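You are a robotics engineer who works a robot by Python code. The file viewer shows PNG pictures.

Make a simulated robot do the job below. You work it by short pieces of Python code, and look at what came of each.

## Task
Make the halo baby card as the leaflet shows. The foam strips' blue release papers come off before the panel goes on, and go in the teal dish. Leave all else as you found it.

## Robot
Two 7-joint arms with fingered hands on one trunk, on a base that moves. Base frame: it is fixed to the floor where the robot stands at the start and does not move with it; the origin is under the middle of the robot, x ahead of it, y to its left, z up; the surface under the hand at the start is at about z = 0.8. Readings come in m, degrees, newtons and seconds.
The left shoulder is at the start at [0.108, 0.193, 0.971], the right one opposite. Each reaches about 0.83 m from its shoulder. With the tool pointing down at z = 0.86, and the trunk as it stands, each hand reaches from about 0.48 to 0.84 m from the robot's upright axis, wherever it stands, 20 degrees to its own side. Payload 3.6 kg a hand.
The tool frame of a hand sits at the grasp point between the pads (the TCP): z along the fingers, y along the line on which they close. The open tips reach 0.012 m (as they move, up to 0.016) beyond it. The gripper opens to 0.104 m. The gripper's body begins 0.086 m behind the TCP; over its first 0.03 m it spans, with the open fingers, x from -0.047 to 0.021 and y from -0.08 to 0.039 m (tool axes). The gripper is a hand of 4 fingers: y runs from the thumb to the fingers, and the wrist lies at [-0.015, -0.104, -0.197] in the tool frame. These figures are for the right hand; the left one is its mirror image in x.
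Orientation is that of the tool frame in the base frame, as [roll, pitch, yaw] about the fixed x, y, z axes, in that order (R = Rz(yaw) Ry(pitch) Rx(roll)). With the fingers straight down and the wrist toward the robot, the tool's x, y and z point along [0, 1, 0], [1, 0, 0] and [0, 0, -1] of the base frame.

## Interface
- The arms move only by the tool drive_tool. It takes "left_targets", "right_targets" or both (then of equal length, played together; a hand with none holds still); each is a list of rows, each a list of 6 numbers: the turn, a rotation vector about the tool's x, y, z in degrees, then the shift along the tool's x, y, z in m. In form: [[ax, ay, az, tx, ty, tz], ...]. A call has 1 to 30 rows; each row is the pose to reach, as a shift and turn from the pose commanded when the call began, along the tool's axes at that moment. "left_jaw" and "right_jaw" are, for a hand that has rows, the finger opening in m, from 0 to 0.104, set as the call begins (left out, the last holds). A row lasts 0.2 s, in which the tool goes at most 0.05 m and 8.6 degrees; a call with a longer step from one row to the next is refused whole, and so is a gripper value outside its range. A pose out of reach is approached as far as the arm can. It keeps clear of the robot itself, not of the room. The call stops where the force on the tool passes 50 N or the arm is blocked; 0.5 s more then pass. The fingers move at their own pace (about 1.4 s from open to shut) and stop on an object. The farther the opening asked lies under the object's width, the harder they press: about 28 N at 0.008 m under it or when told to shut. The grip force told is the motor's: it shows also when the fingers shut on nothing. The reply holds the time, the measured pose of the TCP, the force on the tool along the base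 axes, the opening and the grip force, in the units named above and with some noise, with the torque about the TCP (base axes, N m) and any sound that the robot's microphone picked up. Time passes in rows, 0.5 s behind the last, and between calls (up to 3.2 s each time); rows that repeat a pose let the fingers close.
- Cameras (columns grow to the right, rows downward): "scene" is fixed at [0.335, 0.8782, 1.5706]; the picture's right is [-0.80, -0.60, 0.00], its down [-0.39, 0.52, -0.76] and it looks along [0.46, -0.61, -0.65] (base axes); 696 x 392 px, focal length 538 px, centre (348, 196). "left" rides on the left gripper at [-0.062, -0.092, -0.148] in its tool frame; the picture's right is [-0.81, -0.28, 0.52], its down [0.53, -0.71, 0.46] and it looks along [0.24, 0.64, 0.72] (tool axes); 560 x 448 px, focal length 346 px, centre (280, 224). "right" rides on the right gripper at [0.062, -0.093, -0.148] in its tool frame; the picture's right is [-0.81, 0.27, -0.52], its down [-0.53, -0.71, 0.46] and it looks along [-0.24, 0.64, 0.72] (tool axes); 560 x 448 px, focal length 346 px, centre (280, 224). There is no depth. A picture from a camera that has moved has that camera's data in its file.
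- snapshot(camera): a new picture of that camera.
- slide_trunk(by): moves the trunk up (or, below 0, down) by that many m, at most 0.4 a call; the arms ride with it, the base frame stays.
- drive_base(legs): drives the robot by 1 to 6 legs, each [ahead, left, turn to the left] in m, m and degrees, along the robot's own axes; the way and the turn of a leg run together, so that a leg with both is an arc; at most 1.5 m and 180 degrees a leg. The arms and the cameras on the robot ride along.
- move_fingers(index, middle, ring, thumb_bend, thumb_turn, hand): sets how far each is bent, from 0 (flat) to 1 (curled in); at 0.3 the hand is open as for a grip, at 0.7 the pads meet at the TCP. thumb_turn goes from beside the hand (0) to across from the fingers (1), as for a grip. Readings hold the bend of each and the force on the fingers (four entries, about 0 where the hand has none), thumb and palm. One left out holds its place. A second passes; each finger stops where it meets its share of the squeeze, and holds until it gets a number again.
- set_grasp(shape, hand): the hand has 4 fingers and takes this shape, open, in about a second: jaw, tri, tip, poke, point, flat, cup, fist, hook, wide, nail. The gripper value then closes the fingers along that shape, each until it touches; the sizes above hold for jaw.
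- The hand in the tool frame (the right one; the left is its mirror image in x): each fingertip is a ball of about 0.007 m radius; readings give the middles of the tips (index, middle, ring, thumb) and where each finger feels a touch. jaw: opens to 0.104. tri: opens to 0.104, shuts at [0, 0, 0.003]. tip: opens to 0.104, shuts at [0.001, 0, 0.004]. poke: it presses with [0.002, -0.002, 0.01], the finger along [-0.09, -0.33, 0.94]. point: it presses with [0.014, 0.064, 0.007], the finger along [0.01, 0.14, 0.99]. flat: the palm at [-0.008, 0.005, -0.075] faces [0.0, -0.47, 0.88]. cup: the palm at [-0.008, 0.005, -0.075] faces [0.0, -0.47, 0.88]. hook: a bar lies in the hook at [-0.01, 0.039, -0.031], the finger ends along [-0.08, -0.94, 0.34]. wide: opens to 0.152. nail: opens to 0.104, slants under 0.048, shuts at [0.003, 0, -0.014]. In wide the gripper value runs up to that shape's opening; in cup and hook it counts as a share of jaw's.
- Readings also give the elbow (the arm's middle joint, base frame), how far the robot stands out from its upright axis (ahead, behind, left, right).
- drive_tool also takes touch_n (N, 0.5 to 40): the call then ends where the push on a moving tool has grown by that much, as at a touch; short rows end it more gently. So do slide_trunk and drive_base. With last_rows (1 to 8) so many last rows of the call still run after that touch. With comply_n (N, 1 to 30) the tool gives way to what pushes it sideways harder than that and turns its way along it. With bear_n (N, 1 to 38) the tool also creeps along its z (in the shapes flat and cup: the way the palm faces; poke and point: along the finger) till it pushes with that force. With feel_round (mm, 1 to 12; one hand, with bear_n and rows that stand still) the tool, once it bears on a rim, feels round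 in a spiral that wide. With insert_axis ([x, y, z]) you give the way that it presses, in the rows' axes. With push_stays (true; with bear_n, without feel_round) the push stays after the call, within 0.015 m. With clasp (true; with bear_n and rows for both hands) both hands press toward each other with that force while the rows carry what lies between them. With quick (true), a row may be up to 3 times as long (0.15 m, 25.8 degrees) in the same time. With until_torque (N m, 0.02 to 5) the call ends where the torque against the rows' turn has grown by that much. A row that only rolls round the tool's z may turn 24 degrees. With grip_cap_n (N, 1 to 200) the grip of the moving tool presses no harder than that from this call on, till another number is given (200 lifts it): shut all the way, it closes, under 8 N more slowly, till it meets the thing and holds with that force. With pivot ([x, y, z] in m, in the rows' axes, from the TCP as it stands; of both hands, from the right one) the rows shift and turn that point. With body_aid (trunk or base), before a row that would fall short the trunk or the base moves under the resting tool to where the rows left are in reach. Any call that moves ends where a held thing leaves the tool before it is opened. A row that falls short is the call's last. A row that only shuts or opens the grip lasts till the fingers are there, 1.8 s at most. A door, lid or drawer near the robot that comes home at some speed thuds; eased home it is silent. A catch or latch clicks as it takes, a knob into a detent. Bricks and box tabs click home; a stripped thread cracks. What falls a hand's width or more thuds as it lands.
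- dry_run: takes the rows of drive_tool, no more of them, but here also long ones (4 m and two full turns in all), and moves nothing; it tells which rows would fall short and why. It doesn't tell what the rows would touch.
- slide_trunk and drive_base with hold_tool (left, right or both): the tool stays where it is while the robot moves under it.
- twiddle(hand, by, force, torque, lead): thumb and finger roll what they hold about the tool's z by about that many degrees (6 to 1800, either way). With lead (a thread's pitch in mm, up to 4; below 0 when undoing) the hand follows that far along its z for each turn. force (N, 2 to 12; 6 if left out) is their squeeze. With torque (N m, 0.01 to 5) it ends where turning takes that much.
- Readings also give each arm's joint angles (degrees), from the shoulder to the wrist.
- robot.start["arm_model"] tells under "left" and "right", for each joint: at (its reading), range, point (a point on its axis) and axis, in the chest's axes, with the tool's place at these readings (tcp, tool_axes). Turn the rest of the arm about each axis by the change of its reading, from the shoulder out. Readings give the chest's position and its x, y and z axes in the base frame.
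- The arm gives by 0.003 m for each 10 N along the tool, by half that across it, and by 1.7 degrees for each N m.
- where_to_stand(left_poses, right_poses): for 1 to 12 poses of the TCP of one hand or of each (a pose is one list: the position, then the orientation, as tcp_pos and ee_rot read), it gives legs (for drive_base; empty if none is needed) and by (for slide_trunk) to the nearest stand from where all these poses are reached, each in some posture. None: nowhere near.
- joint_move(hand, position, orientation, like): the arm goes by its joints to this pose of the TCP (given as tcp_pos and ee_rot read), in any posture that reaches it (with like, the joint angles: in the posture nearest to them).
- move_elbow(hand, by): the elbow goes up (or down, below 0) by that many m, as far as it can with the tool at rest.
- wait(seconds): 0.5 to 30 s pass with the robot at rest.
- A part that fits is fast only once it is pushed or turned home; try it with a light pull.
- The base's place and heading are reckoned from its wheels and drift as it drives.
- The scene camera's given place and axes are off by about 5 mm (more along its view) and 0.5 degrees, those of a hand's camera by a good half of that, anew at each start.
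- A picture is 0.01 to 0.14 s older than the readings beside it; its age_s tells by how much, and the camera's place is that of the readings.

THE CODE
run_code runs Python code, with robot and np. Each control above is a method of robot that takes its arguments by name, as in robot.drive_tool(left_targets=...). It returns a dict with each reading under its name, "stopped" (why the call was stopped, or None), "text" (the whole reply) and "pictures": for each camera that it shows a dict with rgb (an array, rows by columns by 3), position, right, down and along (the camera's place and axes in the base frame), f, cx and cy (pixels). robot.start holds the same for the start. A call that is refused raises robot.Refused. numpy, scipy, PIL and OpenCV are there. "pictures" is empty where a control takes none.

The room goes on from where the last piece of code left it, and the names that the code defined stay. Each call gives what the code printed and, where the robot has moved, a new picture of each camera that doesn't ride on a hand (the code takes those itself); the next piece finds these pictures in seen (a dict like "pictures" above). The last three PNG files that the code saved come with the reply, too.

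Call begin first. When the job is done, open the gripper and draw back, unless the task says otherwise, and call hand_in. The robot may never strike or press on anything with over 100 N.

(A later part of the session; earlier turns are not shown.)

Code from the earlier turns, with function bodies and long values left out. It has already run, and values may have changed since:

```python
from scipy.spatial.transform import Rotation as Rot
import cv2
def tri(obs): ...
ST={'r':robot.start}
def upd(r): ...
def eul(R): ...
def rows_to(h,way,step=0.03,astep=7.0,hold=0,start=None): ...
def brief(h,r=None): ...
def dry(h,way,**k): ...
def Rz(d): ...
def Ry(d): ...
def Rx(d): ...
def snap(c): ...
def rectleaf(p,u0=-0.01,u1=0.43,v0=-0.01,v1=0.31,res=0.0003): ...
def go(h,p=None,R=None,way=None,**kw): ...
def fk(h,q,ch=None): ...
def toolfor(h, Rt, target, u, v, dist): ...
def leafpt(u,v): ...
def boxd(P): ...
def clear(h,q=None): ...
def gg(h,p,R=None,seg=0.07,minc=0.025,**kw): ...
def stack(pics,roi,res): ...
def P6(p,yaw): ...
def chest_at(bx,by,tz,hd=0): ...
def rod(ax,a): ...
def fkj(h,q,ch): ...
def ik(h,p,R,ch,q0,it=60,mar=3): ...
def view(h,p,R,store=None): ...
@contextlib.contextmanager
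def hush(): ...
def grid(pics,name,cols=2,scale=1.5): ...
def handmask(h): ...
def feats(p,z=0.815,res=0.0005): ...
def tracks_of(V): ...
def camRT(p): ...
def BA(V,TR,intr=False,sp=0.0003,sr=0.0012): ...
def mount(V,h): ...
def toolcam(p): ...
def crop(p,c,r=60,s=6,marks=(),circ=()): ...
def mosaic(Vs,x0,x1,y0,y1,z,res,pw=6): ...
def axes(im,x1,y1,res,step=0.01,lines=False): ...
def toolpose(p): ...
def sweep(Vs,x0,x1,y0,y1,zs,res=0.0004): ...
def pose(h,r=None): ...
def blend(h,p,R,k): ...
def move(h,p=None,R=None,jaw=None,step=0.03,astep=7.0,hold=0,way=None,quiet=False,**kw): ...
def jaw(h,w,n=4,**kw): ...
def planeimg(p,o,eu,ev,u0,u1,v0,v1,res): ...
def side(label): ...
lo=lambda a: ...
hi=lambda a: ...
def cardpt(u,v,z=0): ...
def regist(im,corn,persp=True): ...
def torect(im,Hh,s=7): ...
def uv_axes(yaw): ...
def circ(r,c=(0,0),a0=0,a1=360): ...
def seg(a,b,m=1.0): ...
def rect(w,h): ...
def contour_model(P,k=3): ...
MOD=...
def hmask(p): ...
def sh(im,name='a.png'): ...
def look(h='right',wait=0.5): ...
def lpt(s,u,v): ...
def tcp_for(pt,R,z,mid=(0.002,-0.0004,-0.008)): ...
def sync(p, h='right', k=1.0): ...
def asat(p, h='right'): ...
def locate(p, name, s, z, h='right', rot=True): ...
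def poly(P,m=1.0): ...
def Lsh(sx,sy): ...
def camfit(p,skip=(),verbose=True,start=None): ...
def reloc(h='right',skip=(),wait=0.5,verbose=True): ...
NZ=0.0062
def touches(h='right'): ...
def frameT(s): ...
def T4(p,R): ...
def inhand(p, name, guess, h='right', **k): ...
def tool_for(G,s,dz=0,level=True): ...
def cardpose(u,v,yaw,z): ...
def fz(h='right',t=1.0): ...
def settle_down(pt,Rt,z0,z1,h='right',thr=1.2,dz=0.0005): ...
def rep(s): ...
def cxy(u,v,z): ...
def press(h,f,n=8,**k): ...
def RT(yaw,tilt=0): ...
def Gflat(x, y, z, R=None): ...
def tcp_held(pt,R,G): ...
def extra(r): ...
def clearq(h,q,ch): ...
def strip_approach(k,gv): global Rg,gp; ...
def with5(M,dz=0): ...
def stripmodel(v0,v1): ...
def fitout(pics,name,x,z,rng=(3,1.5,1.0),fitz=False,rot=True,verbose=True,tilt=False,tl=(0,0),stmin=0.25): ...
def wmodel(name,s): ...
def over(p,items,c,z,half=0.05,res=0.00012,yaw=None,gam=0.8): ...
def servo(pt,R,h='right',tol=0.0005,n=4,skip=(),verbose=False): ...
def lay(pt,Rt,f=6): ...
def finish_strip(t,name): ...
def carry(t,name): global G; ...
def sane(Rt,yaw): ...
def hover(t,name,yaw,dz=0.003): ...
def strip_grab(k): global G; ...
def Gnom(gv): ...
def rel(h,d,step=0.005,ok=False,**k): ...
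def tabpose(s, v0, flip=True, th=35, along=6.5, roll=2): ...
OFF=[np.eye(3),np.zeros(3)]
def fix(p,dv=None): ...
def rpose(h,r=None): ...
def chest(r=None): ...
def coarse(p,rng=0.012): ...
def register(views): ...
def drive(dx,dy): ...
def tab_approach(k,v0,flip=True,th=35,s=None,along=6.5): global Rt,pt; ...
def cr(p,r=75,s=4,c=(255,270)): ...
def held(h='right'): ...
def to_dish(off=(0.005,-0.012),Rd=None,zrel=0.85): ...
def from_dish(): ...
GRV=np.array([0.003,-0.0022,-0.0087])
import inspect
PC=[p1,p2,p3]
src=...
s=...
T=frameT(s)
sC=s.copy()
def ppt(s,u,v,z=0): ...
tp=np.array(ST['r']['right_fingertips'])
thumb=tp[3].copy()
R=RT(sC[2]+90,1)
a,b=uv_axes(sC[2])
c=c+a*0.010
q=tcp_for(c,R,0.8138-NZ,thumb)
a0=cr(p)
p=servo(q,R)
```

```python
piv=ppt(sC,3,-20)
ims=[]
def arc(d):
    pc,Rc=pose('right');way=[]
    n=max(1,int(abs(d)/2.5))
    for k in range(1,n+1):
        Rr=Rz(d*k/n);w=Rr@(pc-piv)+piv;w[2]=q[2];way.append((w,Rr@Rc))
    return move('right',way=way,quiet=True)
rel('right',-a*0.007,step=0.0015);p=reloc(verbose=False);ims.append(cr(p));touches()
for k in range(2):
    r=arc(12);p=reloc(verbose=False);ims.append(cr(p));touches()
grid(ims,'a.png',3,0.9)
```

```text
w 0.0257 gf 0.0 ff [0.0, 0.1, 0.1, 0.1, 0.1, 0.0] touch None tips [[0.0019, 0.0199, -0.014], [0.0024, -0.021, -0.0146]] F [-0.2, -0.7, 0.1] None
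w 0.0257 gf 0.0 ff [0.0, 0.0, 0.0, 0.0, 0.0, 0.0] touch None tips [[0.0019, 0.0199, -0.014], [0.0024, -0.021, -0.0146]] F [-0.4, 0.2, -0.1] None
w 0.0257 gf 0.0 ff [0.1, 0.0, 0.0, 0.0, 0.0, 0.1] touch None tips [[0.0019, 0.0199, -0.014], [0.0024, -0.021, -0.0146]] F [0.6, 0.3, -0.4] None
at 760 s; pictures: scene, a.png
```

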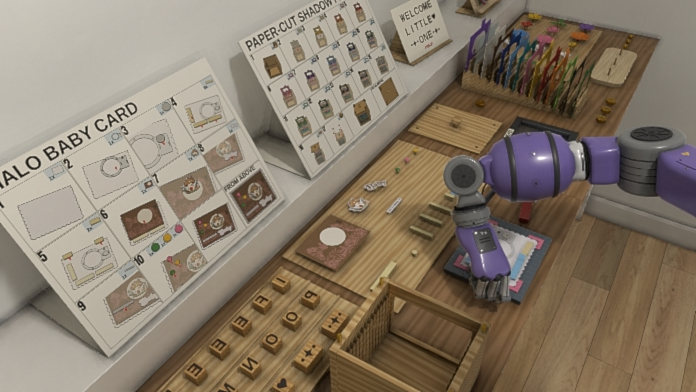

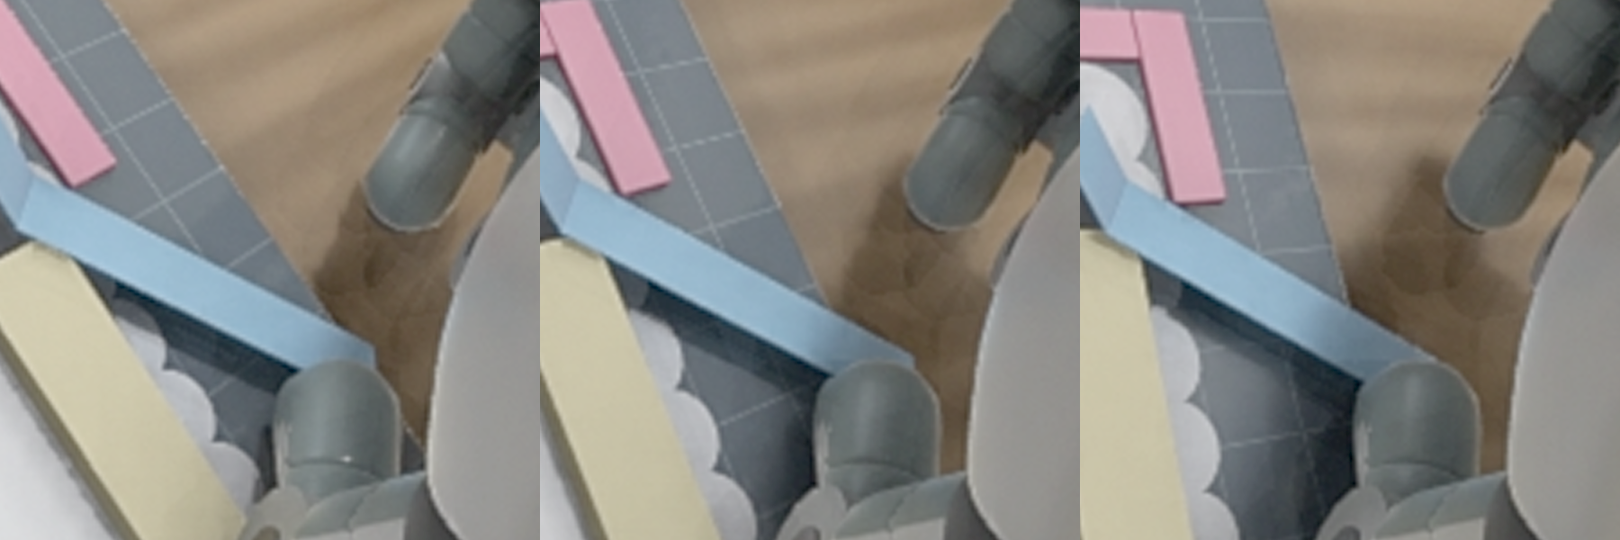

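```python
r=arc(9);p=reloc(verbose=False);i0=cr(p)
pc,Rc=pose('right');rel('right',-Rc[:,1]*0.008*np.array([1,1,0]),step=0.002);p1=reloc()
rel('right',[0,0,0.02],step=0.005);p2=reloc()
Rr=Rz(37);c=Rr@(np.array([sC[0],sC[1],0])-piv*[1,1,0])+piv*[1,1,0]
g=np.array([c[0],c[1],sC[2]+37,0.8145,0.43,-0.03])
s=fitout([p1,p2],MOD['long'],g[:3],g[3],rng=(3,2,1.5,1),fitz=True,tilt=True,tl=g[4:],stmin=0.5)
sh(np.hstack([over(p,[('long',g),('long',s)],s,0.814,half=0.045,res=0.00016) for p in (p1,p2)]),'b.png')
grid([i0,cr(p1),cr(p2)],'a.png',3,0.9)
for u,v,z in [(-6.35,27.5,0),(6.35,27.5,0),(-6.35,-26.7,0),(6.35,-26.7,0),(-6.35,-36.5,7),(6.35,-36.5,7)]:
    w=ppt(s,u,v,z);print(u,v,w.round(4),rep([w[0],w[1],0]))
```

```text
camfit n 765 d [ 0.46  0.18  0.55 -0.83  0.56 -1.42] sd [0.16 0.18 0.14] tool [0.5191 0.2207 0.8071] cmd [0.5191 0.2203 0.8077]
camfit n 765 d [ 0.78  0.04  1.06 -0.69  1.27 -0.04] sd [0.19 0.2  0.15] tool [0.5192 0.2207 0.8278] cmd [0.5191 0.2207 0.8271]
fit  [ 0.5132  0.2009 68.9135  0.8144  0.3566 -0.0718] n 269 med 0.21
-6.35 27.5 [0.5181 0.2284 0.8105] u -112.2 v -11.5 yaw -4.0
6.35 27.5 [0.5293 0.2241 0.8148] u -107.1 v -0.7 yaw -4.0
-6.35 -26.7 [0.4975 0.1784 0.814 ] u -63.7 v -35.6 yaw -4.0
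6.35 -26.7 [0.5087 0.1741 0.8182] u -58.7 v -24.7 yaw -4.0
-6.35 -36.5 [0.4918 0.1707 0.8212] u -56.4 v -41.8 yaw -4.0
6.35 -36.5 [0.5029 0.1664 0.8254] u -51.3 v -31.0 yaw -4.0
at 765 s; pictures: scene, b.png, a.png
```

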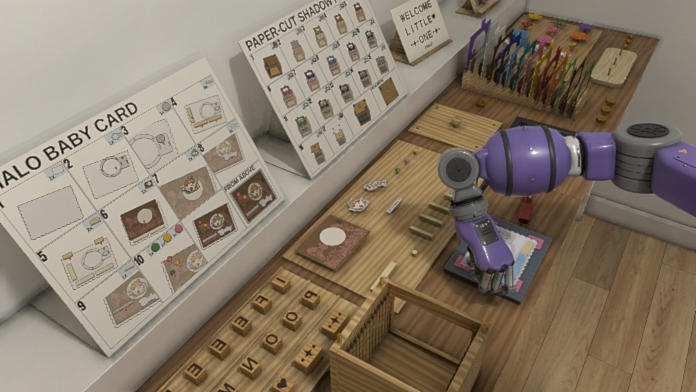

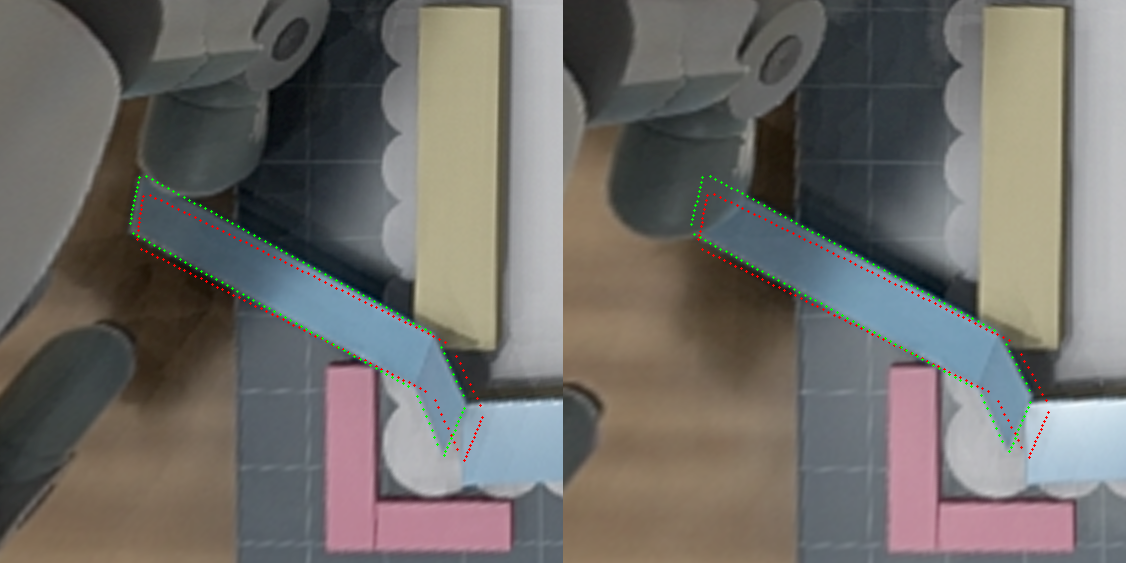

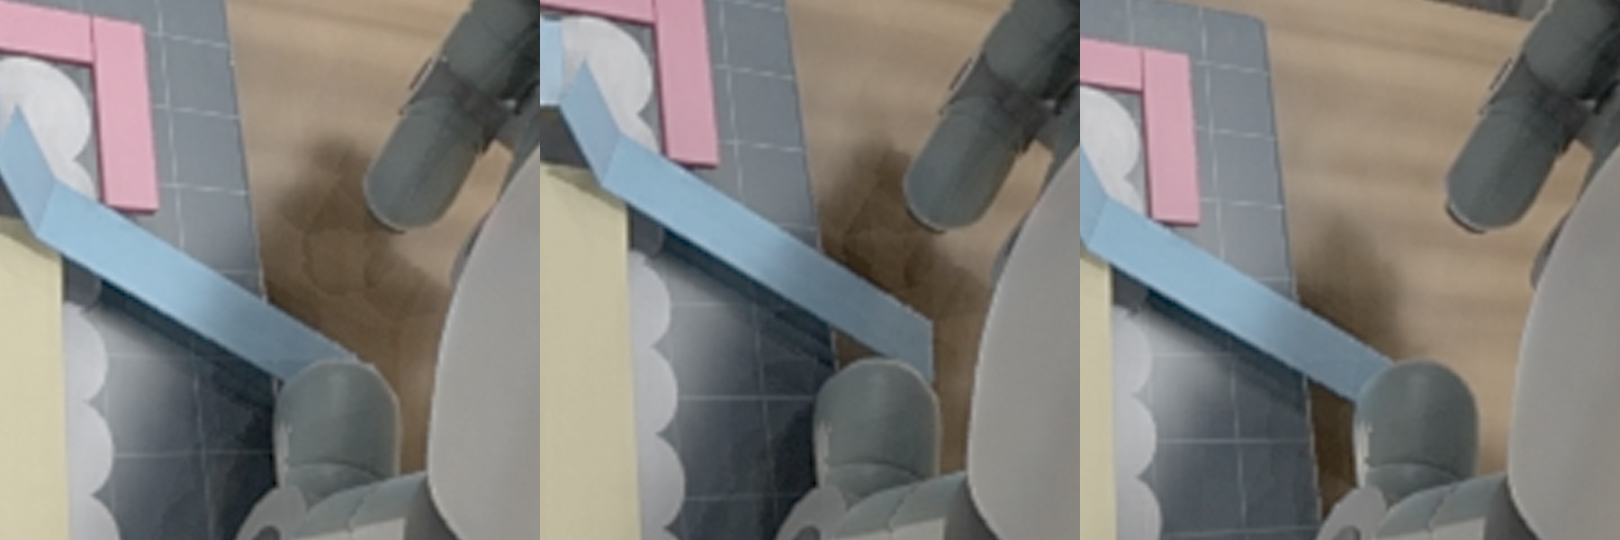

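```python
sC=s.copy()
def bodypose(s,v,roll=None,flip=False,dz=0):
    T=frameT(s if roll is None else np.r_[s[:4],roll,s[5]]);U,V,N=T[:3,0],T[:3,1],T[:3,2]
    R=np.stack([V,U,-N],1) if flip else np.stack([-V,-U,-N],1)
    R=R@Rx(-2);c=ppt(s,0,v)+[0,0,dz]
    return c-R@GRV,R
pt,Rt=bodypose(sC,17,0.26,dz=-0.0007);print(pt,eul(Rt),np.linalg.det(Rt))
assert gg('right',pt+[0,0,0.025],Rt,seg=0.1)
jaw('right',0.019);p=reloc()
move('right',pt+[0,0,0.009],Rt,step=0.004,quiet=True);p3=reloc();touches()
s=fitout([p1,p2,p3],MOD['long'],sC[:3],sC[3],rng=(1.5,1),fitz=True,tilt=True,tl=sC[4:],stmin=0.5)
p=servo(pt,Rt,tol=0.0004);touches()
grid([cr(p3),cr(p)],'a.png',2,1)
```

```text
[0.5204 0.2189 0.8035] [-167.3921   -3.8487 -112.0887] 1.0000000000000002
right pos [0.5196, 0.2232, 0.8286] rot [-167.4, -4.0, -111.7] F [0.4, 0.9, 0.1] w 0.0257 gf 0.1 ff [0.0, 0.0, 0.0, 0.1, 0.1, 0.0] el [0.3684, 0.047, 1.0876] stop None
clear 0.098
camfit n 931 d [ 0.34  0.2   0.76 -0.49  0.47 -0.65] sd [0.22 0.22 0.13] tool [0.5201 0.2189 0.8293] cmd [0.5204 0.2189 0.8285]
camfit n 874 d [ 0.43 -0.09  2.02  0.48  0.4  -0.89] sd [0.2  0.2  0.13] tool [0.5206 0.2185 0.8118] cmd [0.5204 0.2189 0.8125]
w 0.0191 gf 0.0 ff [0.1, 0.0, 0.0, 0.0, 0.0, 0.0] touch None tips [[0.0031, 0.0165, -0.0135], [0.0022, -0.0171, -0.0157]] F [0.0, -0.2, 0.4] None
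fit  [ 0.5135  0.2009 69.5464  0.8148  0.3637 -0.0803] n 393 med 0.23
servo err mm [-0.73  0.53 -0.37] its 3
w 0.0191 gf 0.1 ff [0.0, 0.1, 0.0, 0.0, 0.1, 0.0] touch None tips [[0.0031, 0.0165, -0.0135], [0.0022, -0.0171, -0.0157]] F [0.3, -0.7, -0.2] None
at 774 s; pictures: scene, a.png
```

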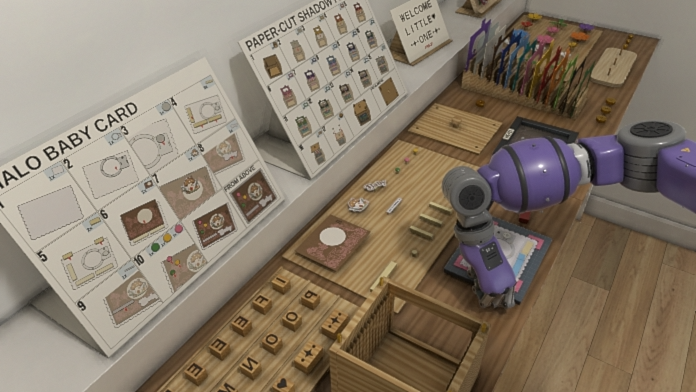

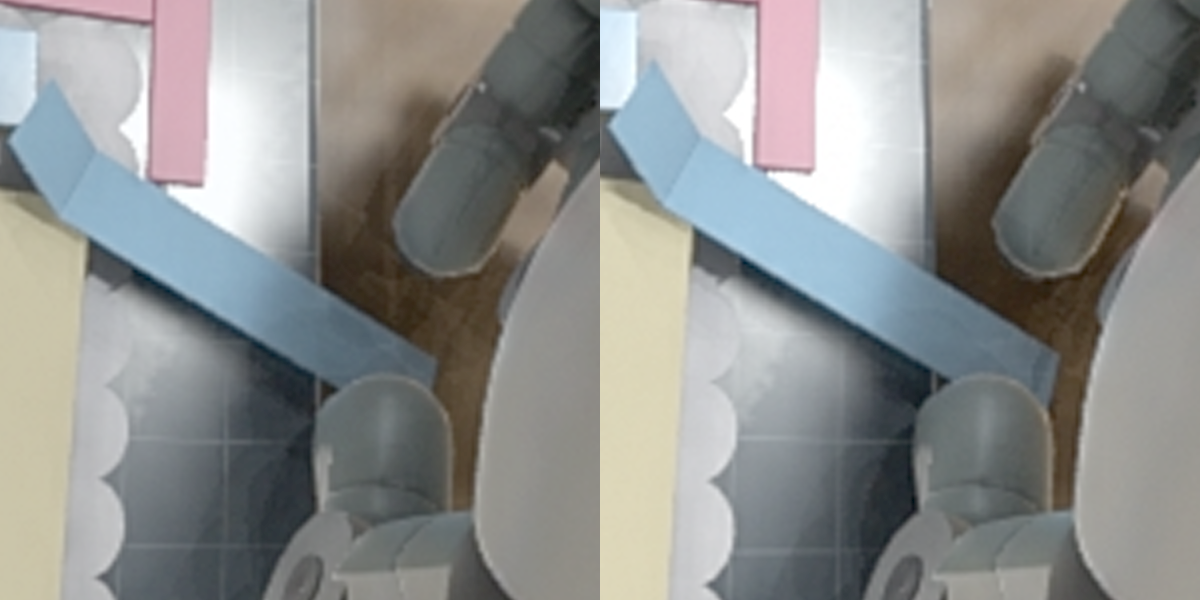

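```python
r=jaw('right',0.0,n=10,grip_cap_n=1.5);touches();print(extra(r)[1:])
pa=look(wait=0)
if held():
    rel('right',[0,0,0.012],step=0.002,ok=True);touches()
pb=look(wait=0);grid([cr(pa),cr(pb)],'a.png',2,1)
```

```text
w 0.0001 gf 1.2 ff [0.0, 0.1, 0.1, 0.0, 0.0, 0.0] touch None tips [[0.0041, 0.0029, -0.014], [0.0017, -0.0076, -0.0149]] F [0.1, -0.5, 0.6] None
[]
at 777 s; pictures: scene, a.png
```

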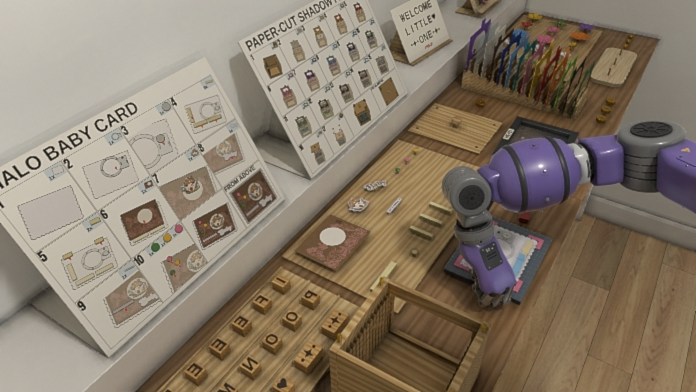

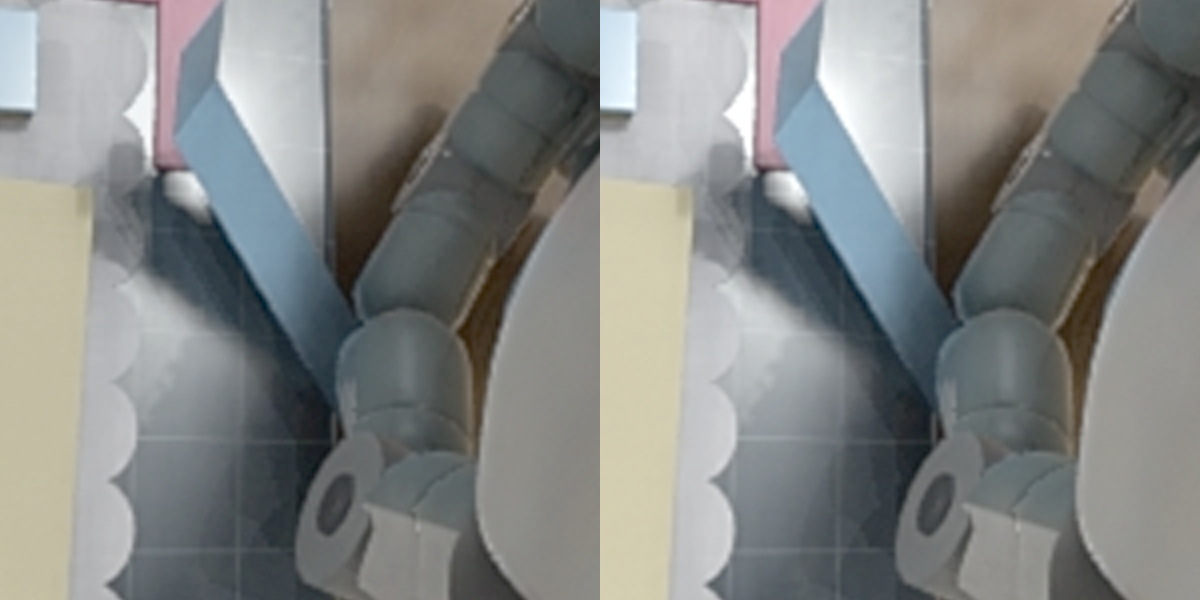

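```python
ims=[]
for k in range(3):
    rel('right',[0,0,0.003],step=0.001,ok=True);p=look(wait=0);ims.append(cr(p))
rel('right',[0,0,0.02],step=0.004,ok=True);jaw('right',0.04,n=5);p1=reloc();ims.append(cr(p1))
grid(ims,'a.png',4,0.7)
assert gg('right',[0.53,0.21,0.85],RT(70),seg=0.1);p2=reloc()
grid([p1,p2],'b.png',2,1.4)
```

```text
camfit n 968 d [ 0.43  0.14  0.77 -0.42  1.72 -0.11] sd [0.23 0.23 0.13] tool [0.5205 0.2195 0.833 ] cmd [0.5196 0.2194 0.8321]
right pos [0.5282, 0.2139, 0.8501] rot [179.8, 0.2, 160.3] F [0.0, 0.2, 0.4] w 0.04 gf 0.1 ff [0.0, 0.0, 0.0, 0.1, 0.0, 0.0] el [0.2607, -0.0337, 1.1013] stop None
clear 0.157
camfit n 380 d [-0.03  0.56  0.14 -0.2   0.73 -0.75] sd [0.2  0.24 0.33] tool [0.529  0.2104 0.8497] cmd [0.53 0.21 0.85]
at 789 s; pictures: scene, a.png, b.png
```

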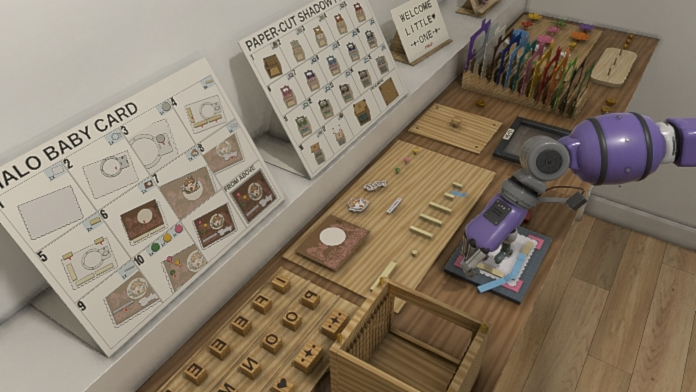

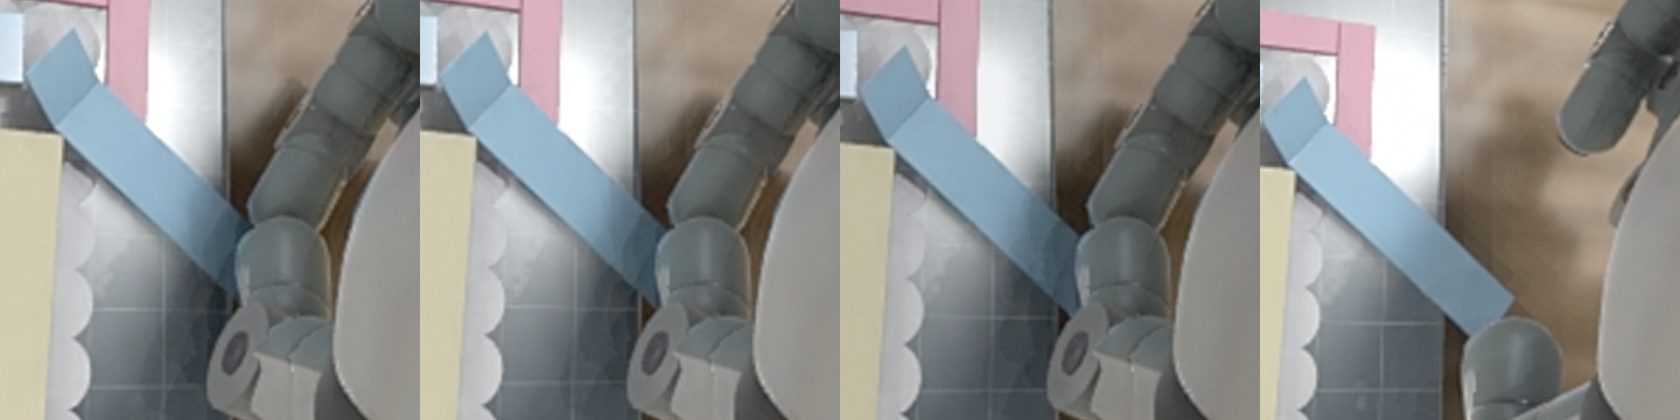

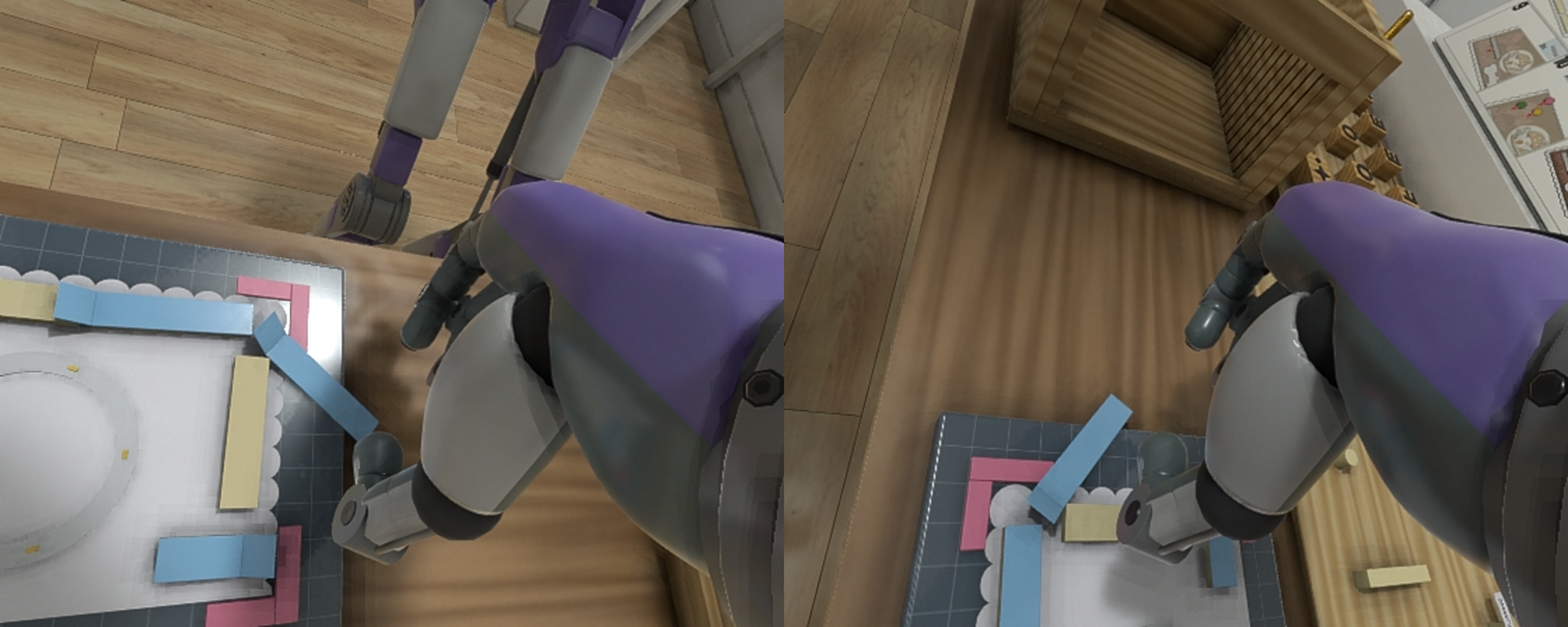

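```python
g=np.array([0.5145,0.198,52,0.8125,0,-0.04])
s=fitout([p1,p2],MOD['long'],g[:3],g[3],rng=(4,3,2,1.5,1),fitz=True,tilt=True,tl=g[4:],stmin=0.5)
sh(np.hstack([over(p,[('long',g),('long',s)],s,0.813,half=0.045,res=0.00016) for p in (p1,p2)]),'b.png')
for u,v,z in [(-6.35,27.5,0),(6.35,27.5,0),(-6.35,-26.7,0),(6.35,-26.7,0),(-6.35,-36.5,7),(6.35,-36.5,7)]:
    w=ppt(s,u,v,z);print(u,v,w.round(4),rep([w[0],w[1],0]))
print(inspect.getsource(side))
import os,glob
print(glob.glob('*.png'))
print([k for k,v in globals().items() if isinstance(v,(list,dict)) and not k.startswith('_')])
```

```text
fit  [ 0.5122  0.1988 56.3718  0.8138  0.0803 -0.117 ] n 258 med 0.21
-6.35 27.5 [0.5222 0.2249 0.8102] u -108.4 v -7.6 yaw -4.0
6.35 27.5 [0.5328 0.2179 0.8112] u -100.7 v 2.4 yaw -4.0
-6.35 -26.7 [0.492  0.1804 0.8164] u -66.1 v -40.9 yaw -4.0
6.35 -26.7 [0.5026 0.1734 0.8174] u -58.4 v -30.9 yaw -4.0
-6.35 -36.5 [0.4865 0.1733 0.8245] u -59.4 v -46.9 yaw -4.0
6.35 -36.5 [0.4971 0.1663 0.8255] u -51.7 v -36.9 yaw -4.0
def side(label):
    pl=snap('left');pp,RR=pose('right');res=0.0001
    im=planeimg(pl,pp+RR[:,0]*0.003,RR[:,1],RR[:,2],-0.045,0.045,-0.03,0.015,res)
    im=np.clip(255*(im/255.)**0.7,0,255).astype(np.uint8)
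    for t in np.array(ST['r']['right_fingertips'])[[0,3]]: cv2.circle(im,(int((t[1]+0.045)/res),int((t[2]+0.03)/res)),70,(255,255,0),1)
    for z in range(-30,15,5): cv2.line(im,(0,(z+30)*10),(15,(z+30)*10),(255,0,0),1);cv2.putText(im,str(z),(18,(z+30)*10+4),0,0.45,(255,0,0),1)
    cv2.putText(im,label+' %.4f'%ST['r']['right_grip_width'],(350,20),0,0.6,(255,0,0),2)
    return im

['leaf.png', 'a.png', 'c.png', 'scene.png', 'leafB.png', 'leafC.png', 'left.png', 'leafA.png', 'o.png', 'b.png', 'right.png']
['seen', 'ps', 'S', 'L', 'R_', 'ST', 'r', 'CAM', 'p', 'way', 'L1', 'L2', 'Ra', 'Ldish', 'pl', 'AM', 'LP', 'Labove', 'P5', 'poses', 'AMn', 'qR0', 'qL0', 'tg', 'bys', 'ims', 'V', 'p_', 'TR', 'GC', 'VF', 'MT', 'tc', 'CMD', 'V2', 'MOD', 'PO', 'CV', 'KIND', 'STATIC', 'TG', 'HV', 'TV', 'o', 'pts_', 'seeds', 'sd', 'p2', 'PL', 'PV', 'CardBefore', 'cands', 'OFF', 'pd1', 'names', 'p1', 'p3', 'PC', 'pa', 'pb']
at 789 s; pictures: b.png
```

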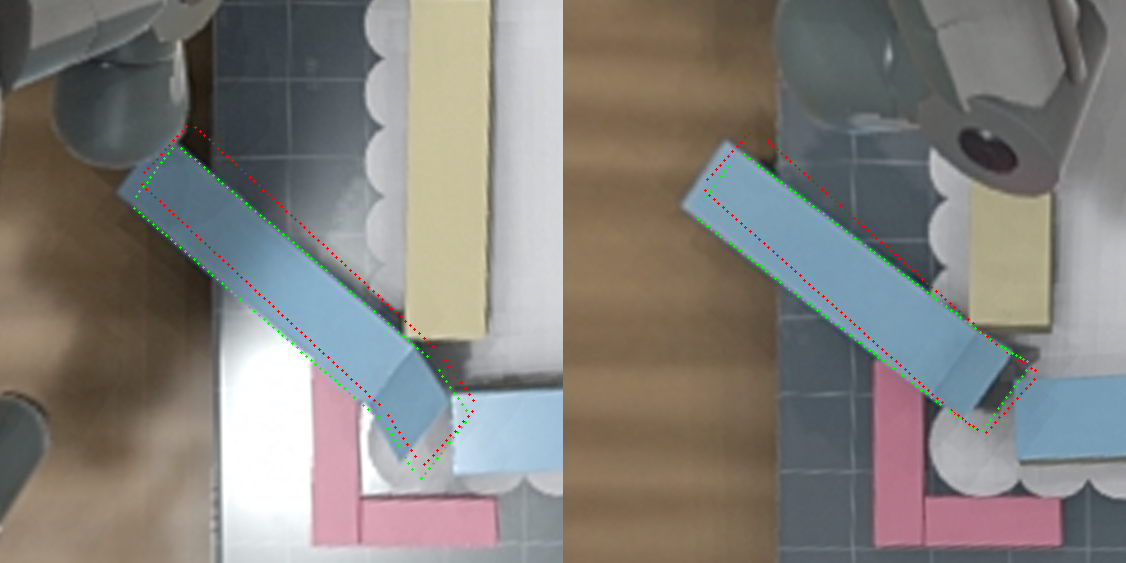

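```python
PCv=[p1,p2]
assert gg('right',[0.50,0.22,1.00],RT(30),seg=0.1)
assert gg('right',[0.50,0.30,1.12],RT(0),seg=0.1)
print(pose('left')[0],eul(pose('left')[1]),ST['r']['left_joints'] if 'left_joints' in ST['r'] else [k for k in ST['r'] if 'joint' in k])
pr,Rr=pose('right');tgt=pr+Rr@np.array([0.003,0,-0.009])
RL=RT(-80,25);tcam=np.array([-0.062,-0.092,-0.148])
def leftpos(d): return tgt+np.array([0,d,0.0])-RL@tcam
for d in (0.16,0.085):
    print(leftpos(d))
    print(robot.dry_run(left_targets=rows_to('left',[(leftpos(d),RL)],step=0.08,astep=15)[-30:])['text'].split('\n')[0])
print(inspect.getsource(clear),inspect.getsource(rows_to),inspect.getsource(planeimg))
```

```text
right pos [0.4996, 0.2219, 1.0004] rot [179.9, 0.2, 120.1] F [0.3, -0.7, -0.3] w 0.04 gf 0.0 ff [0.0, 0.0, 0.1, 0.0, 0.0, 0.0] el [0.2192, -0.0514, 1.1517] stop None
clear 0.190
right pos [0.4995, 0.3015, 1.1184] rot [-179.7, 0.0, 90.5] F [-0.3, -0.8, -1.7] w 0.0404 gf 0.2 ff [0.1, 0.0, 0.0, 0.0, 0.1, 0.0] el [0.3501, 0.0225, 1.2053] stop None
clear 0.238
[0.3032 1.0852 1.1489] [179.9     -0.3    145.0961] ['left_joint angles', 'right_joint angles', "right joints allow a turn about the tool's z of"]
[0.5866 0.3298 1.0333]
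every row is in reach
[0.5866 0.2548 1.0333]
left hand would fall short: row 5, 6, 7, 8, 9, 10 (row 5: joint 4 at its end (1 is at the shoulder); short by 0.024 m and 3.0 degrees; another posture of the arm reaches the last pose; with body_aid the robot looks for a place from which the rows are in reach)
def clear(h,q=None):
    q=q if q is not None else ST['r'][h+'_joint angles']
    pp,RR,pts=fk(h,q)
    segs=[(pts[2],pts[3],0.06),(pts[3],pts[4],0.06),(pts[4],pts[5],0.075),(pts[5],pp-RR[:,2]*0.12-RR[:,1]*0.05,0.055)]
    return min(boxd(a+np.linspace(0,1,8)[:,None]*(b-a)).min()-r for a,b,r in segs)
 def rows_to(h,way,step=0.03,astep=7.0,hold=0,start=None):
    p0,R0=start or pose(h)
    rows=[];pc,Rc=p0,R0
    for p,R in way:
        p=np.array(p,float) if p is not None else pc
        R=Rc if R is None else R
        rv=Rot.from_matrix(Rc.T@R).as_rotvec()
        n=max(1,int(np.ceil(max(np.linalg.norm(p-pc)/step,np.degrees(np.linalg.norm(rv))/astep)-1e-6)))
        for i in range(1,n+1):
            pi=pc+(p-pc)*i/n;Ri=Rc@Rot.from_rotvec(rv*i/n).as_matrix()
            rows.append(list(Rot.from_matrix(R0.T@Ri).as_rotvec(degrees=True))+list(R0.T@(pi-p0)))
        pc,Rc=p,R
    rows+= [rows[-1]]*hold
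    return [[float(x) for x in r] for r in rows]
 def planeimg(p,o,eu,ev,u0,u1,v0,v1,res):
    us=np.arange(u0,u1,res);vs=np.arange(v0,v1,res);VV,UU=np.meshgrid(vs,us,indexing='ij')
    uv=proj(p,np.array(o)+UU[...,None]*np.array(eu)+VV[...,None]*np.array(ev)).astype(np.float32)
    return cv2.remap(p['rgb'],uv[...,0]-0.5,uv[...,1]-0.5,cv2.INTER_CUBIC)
at 794 s; pictures: scene
```

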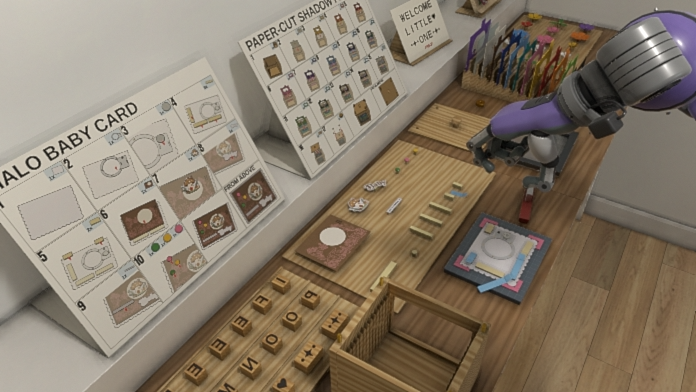

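```python
LPARK=pose('left')
assert gg('right',[0.47,0.32,1.16],RT(0),seg=0.1)
tgt=np.array([0.47,0.40,1.169])
assert gg('left',[0.52,0.75,1.15],RT(-20,15),seg=0.12)
assert gg('left',leftpos(0.22),RL,seg=0.08)
assert gg('left',leftpos(0.10),RL,seg=0.08)
pl=snap('left');sh(pl['rgb'],'b.png')
```

```text
right pos [0.4679, 0.3236, 1.1586] rot [-179.9, 0.0, 90.6] F [0.0, 0.0, 0.8] w 0.0404 gf 0.0 ff [0.1, 0.0, 0.0, 0.0, 0.0, 0.1] el [0.3439, 0.037, 1.2579] stop None
clear 0.274
left pos [0.5172, 0.7524, 1.1513] rot [164.7, -0.1, 70.0] F [-0.1, 0.3, -0.6] w 0.1037 gf 0.1 ff [0.0, 0.0, 0.1, 0.0, 0.0, 0.2] el [0.1676, 0.9475, 1.1695] stop None
clear 0.314
left pos [0.5561, 0.4905, 1.0744] rot [154.8, 0.2, 10.4] F [-0.2, -0.3, 0.3] w 0.1037 gf 0.0 ff [0.0, 0.0, 0.0, 0.0, 0.0, 0.1] el [0.3579, 0.8517, 1.0731] stop None
clear 0.154
left pos [0.5566, 0.3702, 1.0728] rot [155.0, 0.0, 10.2] F [-1.3, -0.2, -0.8] w 0.1037 gf 0.0 ff [0.0, 0.1, 0.0, 0.0, 0.0, 0.0] el [0.4113, 0.776, 1.0795] stop None
clear 0.137
at 806 s; pictures: scene, b.png
```

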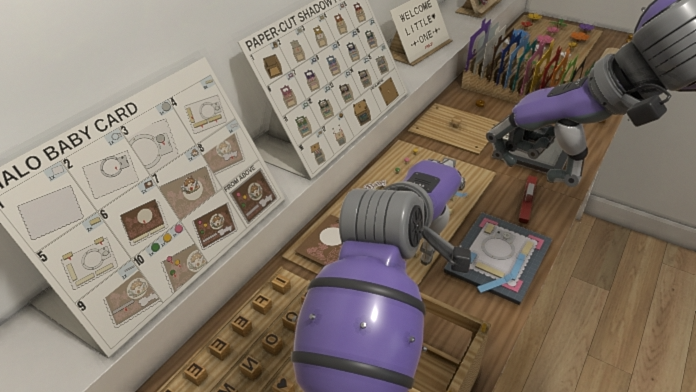

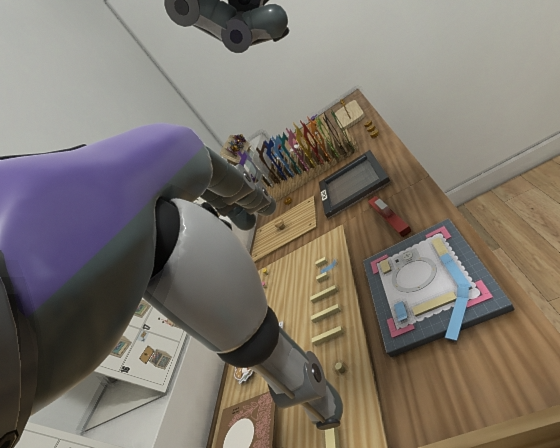

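```python
RL=RT(-62,38)
assert gg('left',leftpos(0.10),RL,seg=0.08)
jaw('right',0.019)
assert gg('right',[0.47,0.37,1.16],RT(0),seg=0.1)
pl=snap('left');sh(pl['rgb'],'b.png')
```

```text
left pos [0.6017, 0.3869, 1.108] rot [141.9, 0.2, 27.8] F [-0.3, -0.3, -0.6] w 0.1037 gf 0.1 ff [0.1, 0.0, 0.1, 0.0, 0.0, 0.0] el [0.3962, 0.8024, 1.064] stop None
clear 0.142
right pos [0.4676, 0.3726, 1.1602] rot [-179.8, 0.1, 90.1] F [0.1, 0.5, -0.4] w 0.0197 gf 0.1 ff [0.1, 0.1, 0.1, 0.1, 0.0, 0.1] el [0.3774, 0.0827, 1.2741] stop None
clear 0.271
at 810 s; pictures: scene, b.png
```

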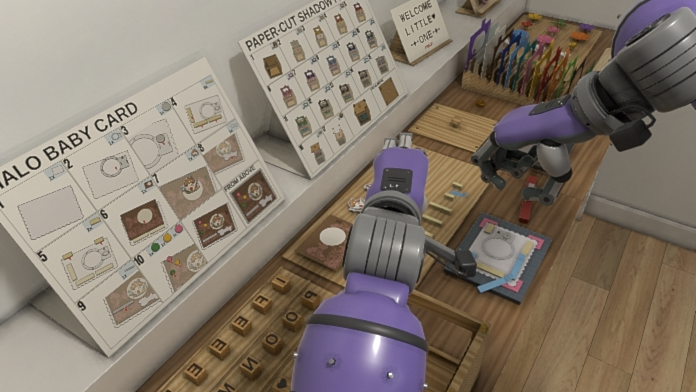

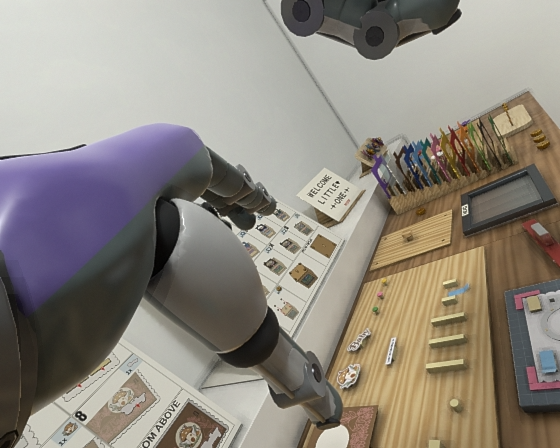

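```python
plf=fix(pl) if False else pl
o=OFF[0]@np.array(pl['position'])+OFF[1]
d=np.array(pl['along'])+np.array(pl['right'])*(400-280)/346+np.array(pl['down'])*(150-224)/346;d=OFF[0]@d/np.linalg.norm(d);print(o,d)
X=-d;Y=np.cross([0,0,-1.],X);Y/=np.linalg.norm(Y);Z=np.cross(X,Y);RS=np.stack([X,Y,Z],1);print(eul(RS))
def rpos(dist): return o+d*dist-RS@np.array([0.003,0,-0.009])
assert gg('right',rpos(0.14),RS,seg=0.05)
assert gg('right',rpos(0.085),RS,seg=0.02,step=0.01)
pl=snap('left');sh(cv2.resize(pl['rgb'],None,fx=2,fy=2,interpolation=cv2.INTER_CUBIC),'b.png')
```

```text
[0.4708 0.501  1.1684] [ 0.327  -0.9268 -0.1846]
[180.     -10.6359 109.4366]
right pos [0.5174, 0.373, 1.1342] rot [179.9, -10.7, 109.5] F [0.0, 0.2, 0.2] w 0.0197 gf 0.0 ff [0.1, 0.0, 0.1, 0.1, 0.0, 0.1] el [0.3611, 0.0344, 1.2104] stop None
clear 0.244
right pos [0.4987, 0.4247, 1.142] rot [179.8, -10.6, 109.4] F [-0.4, 0.0, 0.1] w 0.0197 gf 0.0 ff [0.0, 0.0, 0.0, 0.0, 0.0, 0.0] el [0.3859, 0.0695, 1.2311] stop None
clear 0.251
at 814 s; pictures: scene, b.png
```

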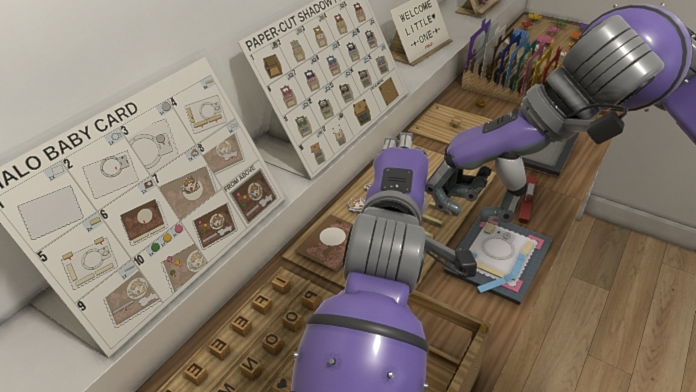

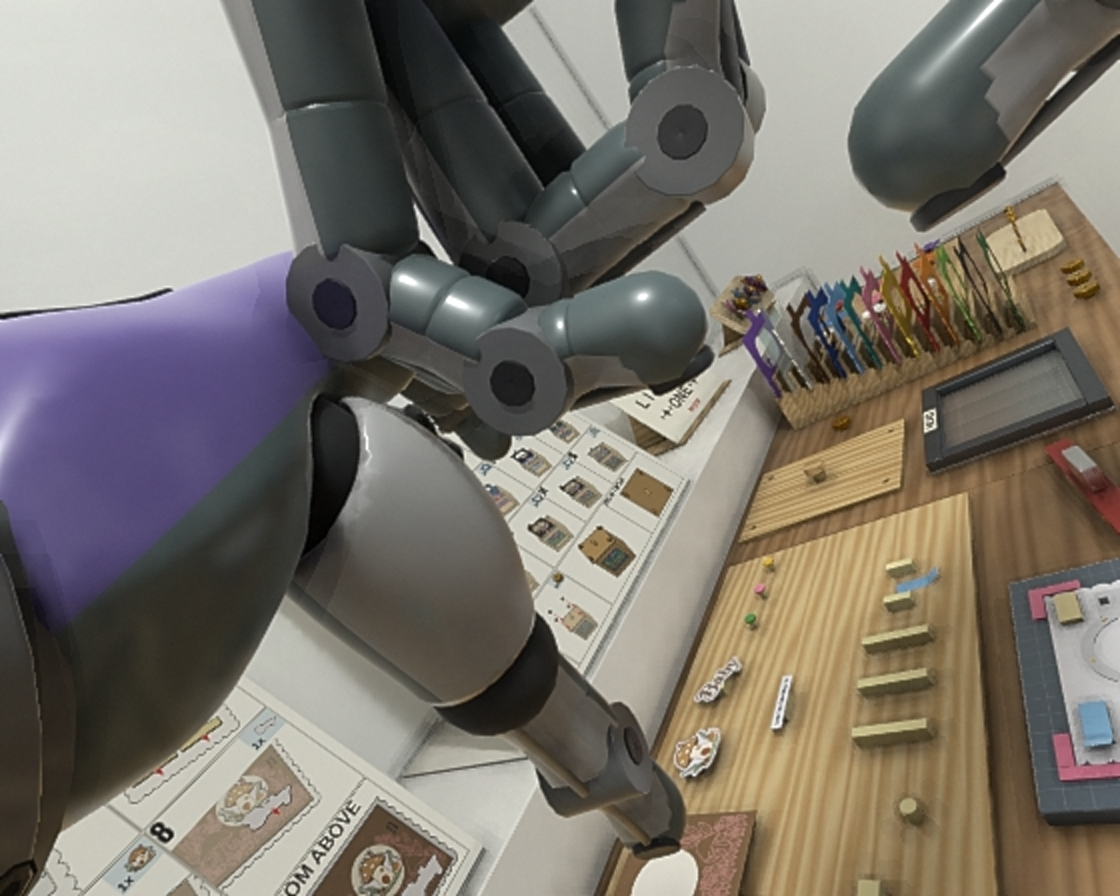

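```python
def side2(label,half=0.03):
    pl=snap('left');r=ST['r'];pp=np.array(r['right_tcp_pos']);RR=Rot.from_euler('xyz',r['right_ee_rot'],degrees=True).as_matrix();res=0.0001
    im=planeimg(pl,pp+RR[:,0]*0.003,-RR[:,1],RR[:,2],-half,half,-0.03,0.005,res)
    im=np.clip(255*(im/255.)**0.6,0,255).astype(np.uint8)
    for t in np.array(r['right_fingertips'])[[0,3]]: cv2.drawMarker(im,(int((-t[1]+half)/res),int((t[2]+0.03)/res)),(255,255,0),cv2.MARKER_CROSS,10,1)
    for z in range(-30,5,5): cv2.line(im,(0,(z+30)*10),(15,(z+30)*10),(255,0,0),1);cv2.putText(im,str(z),(18,(z+30)*10+4),0,0.45,(255,0,0),1)
    cv2.putText(im,label+' %.4f'%r['right_grip_width'],(250,20),0,0.6,(255,0,0),2)
    return im
assert gg('right',rpos(0.085)+[0,0,0.0],RS,seg=0.02,step=0.01)
ims=[]
for w in (0.019,0.014,0.0105,0.007,0.0035,0.0):
    jaw('right',w,n=6);ims.append(side2('%.4f'%w));touches()
grid(ims,'a.png',3,1)
```

```text
right pos [0.4982, 0.4248, 1.1422] rot [179.8, -10.7, 109.4] F [-0.1, -0.1, 0.4] w 0.0197 gf 0.1 ff [0.0, 0.1, 0.0, 0.0, 0.1, 0.0] el [0.3859, 0.0695, 1.2311] stop None
clear 0.251
w 0.0197 gf 0.1 ff [0.1, 0.0, 0.0, 0.0, 0.0, 0.0] touch None tips [[0.0027, 0.0167, -0.0135], [0.0026, -0.0182, -0.0153]] F [-0.8, 0.4, 0.3] None
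w 0.0148 gf 0.1 ff [0.0, 0.1, 0.0, 0.1, 0.1, 0.1] touch None tips [[0.003, 0.0153, -0.0126], [0.0021, -0.0146, -0.0149]] F [0.3, 0.6, -0.5] None
w 0.0116 gf 0.1 ff [0.1, 0.1, 0.0, 0.0, 0.0, 0.1] touch None tips [[0.0023, 0.0128, -0.0141], [0.0034, -0.0143, -0.0158]] F [0.5, -0.1, -0.3] None
w 0.0076 gf 0.0 ff [0.0, 0.0, 0.0, 0.0, 0.0, 0.0] touch None tips [[0.0036, 0.0116, -0.0127], [0.0033, -0.0117, -0.0151]] F [-0.5, 0.2, -0.3] None
w 0.0064 gf 1.4 ff [0.0, 0.1, 0.0, 0.0, 0.1, 0.0] touch None tips [[0.0039, 0.0086, -0.0139], [0.0028, -0.0108, -0.015]] F [-0.4, -0.6, -0.3] None
w 0.0 gf 1.5 ff [0.0, 0.1, 0.0, 0.0, 0.0, 0.1] touch None tips [[0.0041, 0.0056, -0.0137], [0.0034, -0.0064, -0.0152]] F [1.0, -0.6, 0.3] None
at 825 s; pictures: scene, a.png
```

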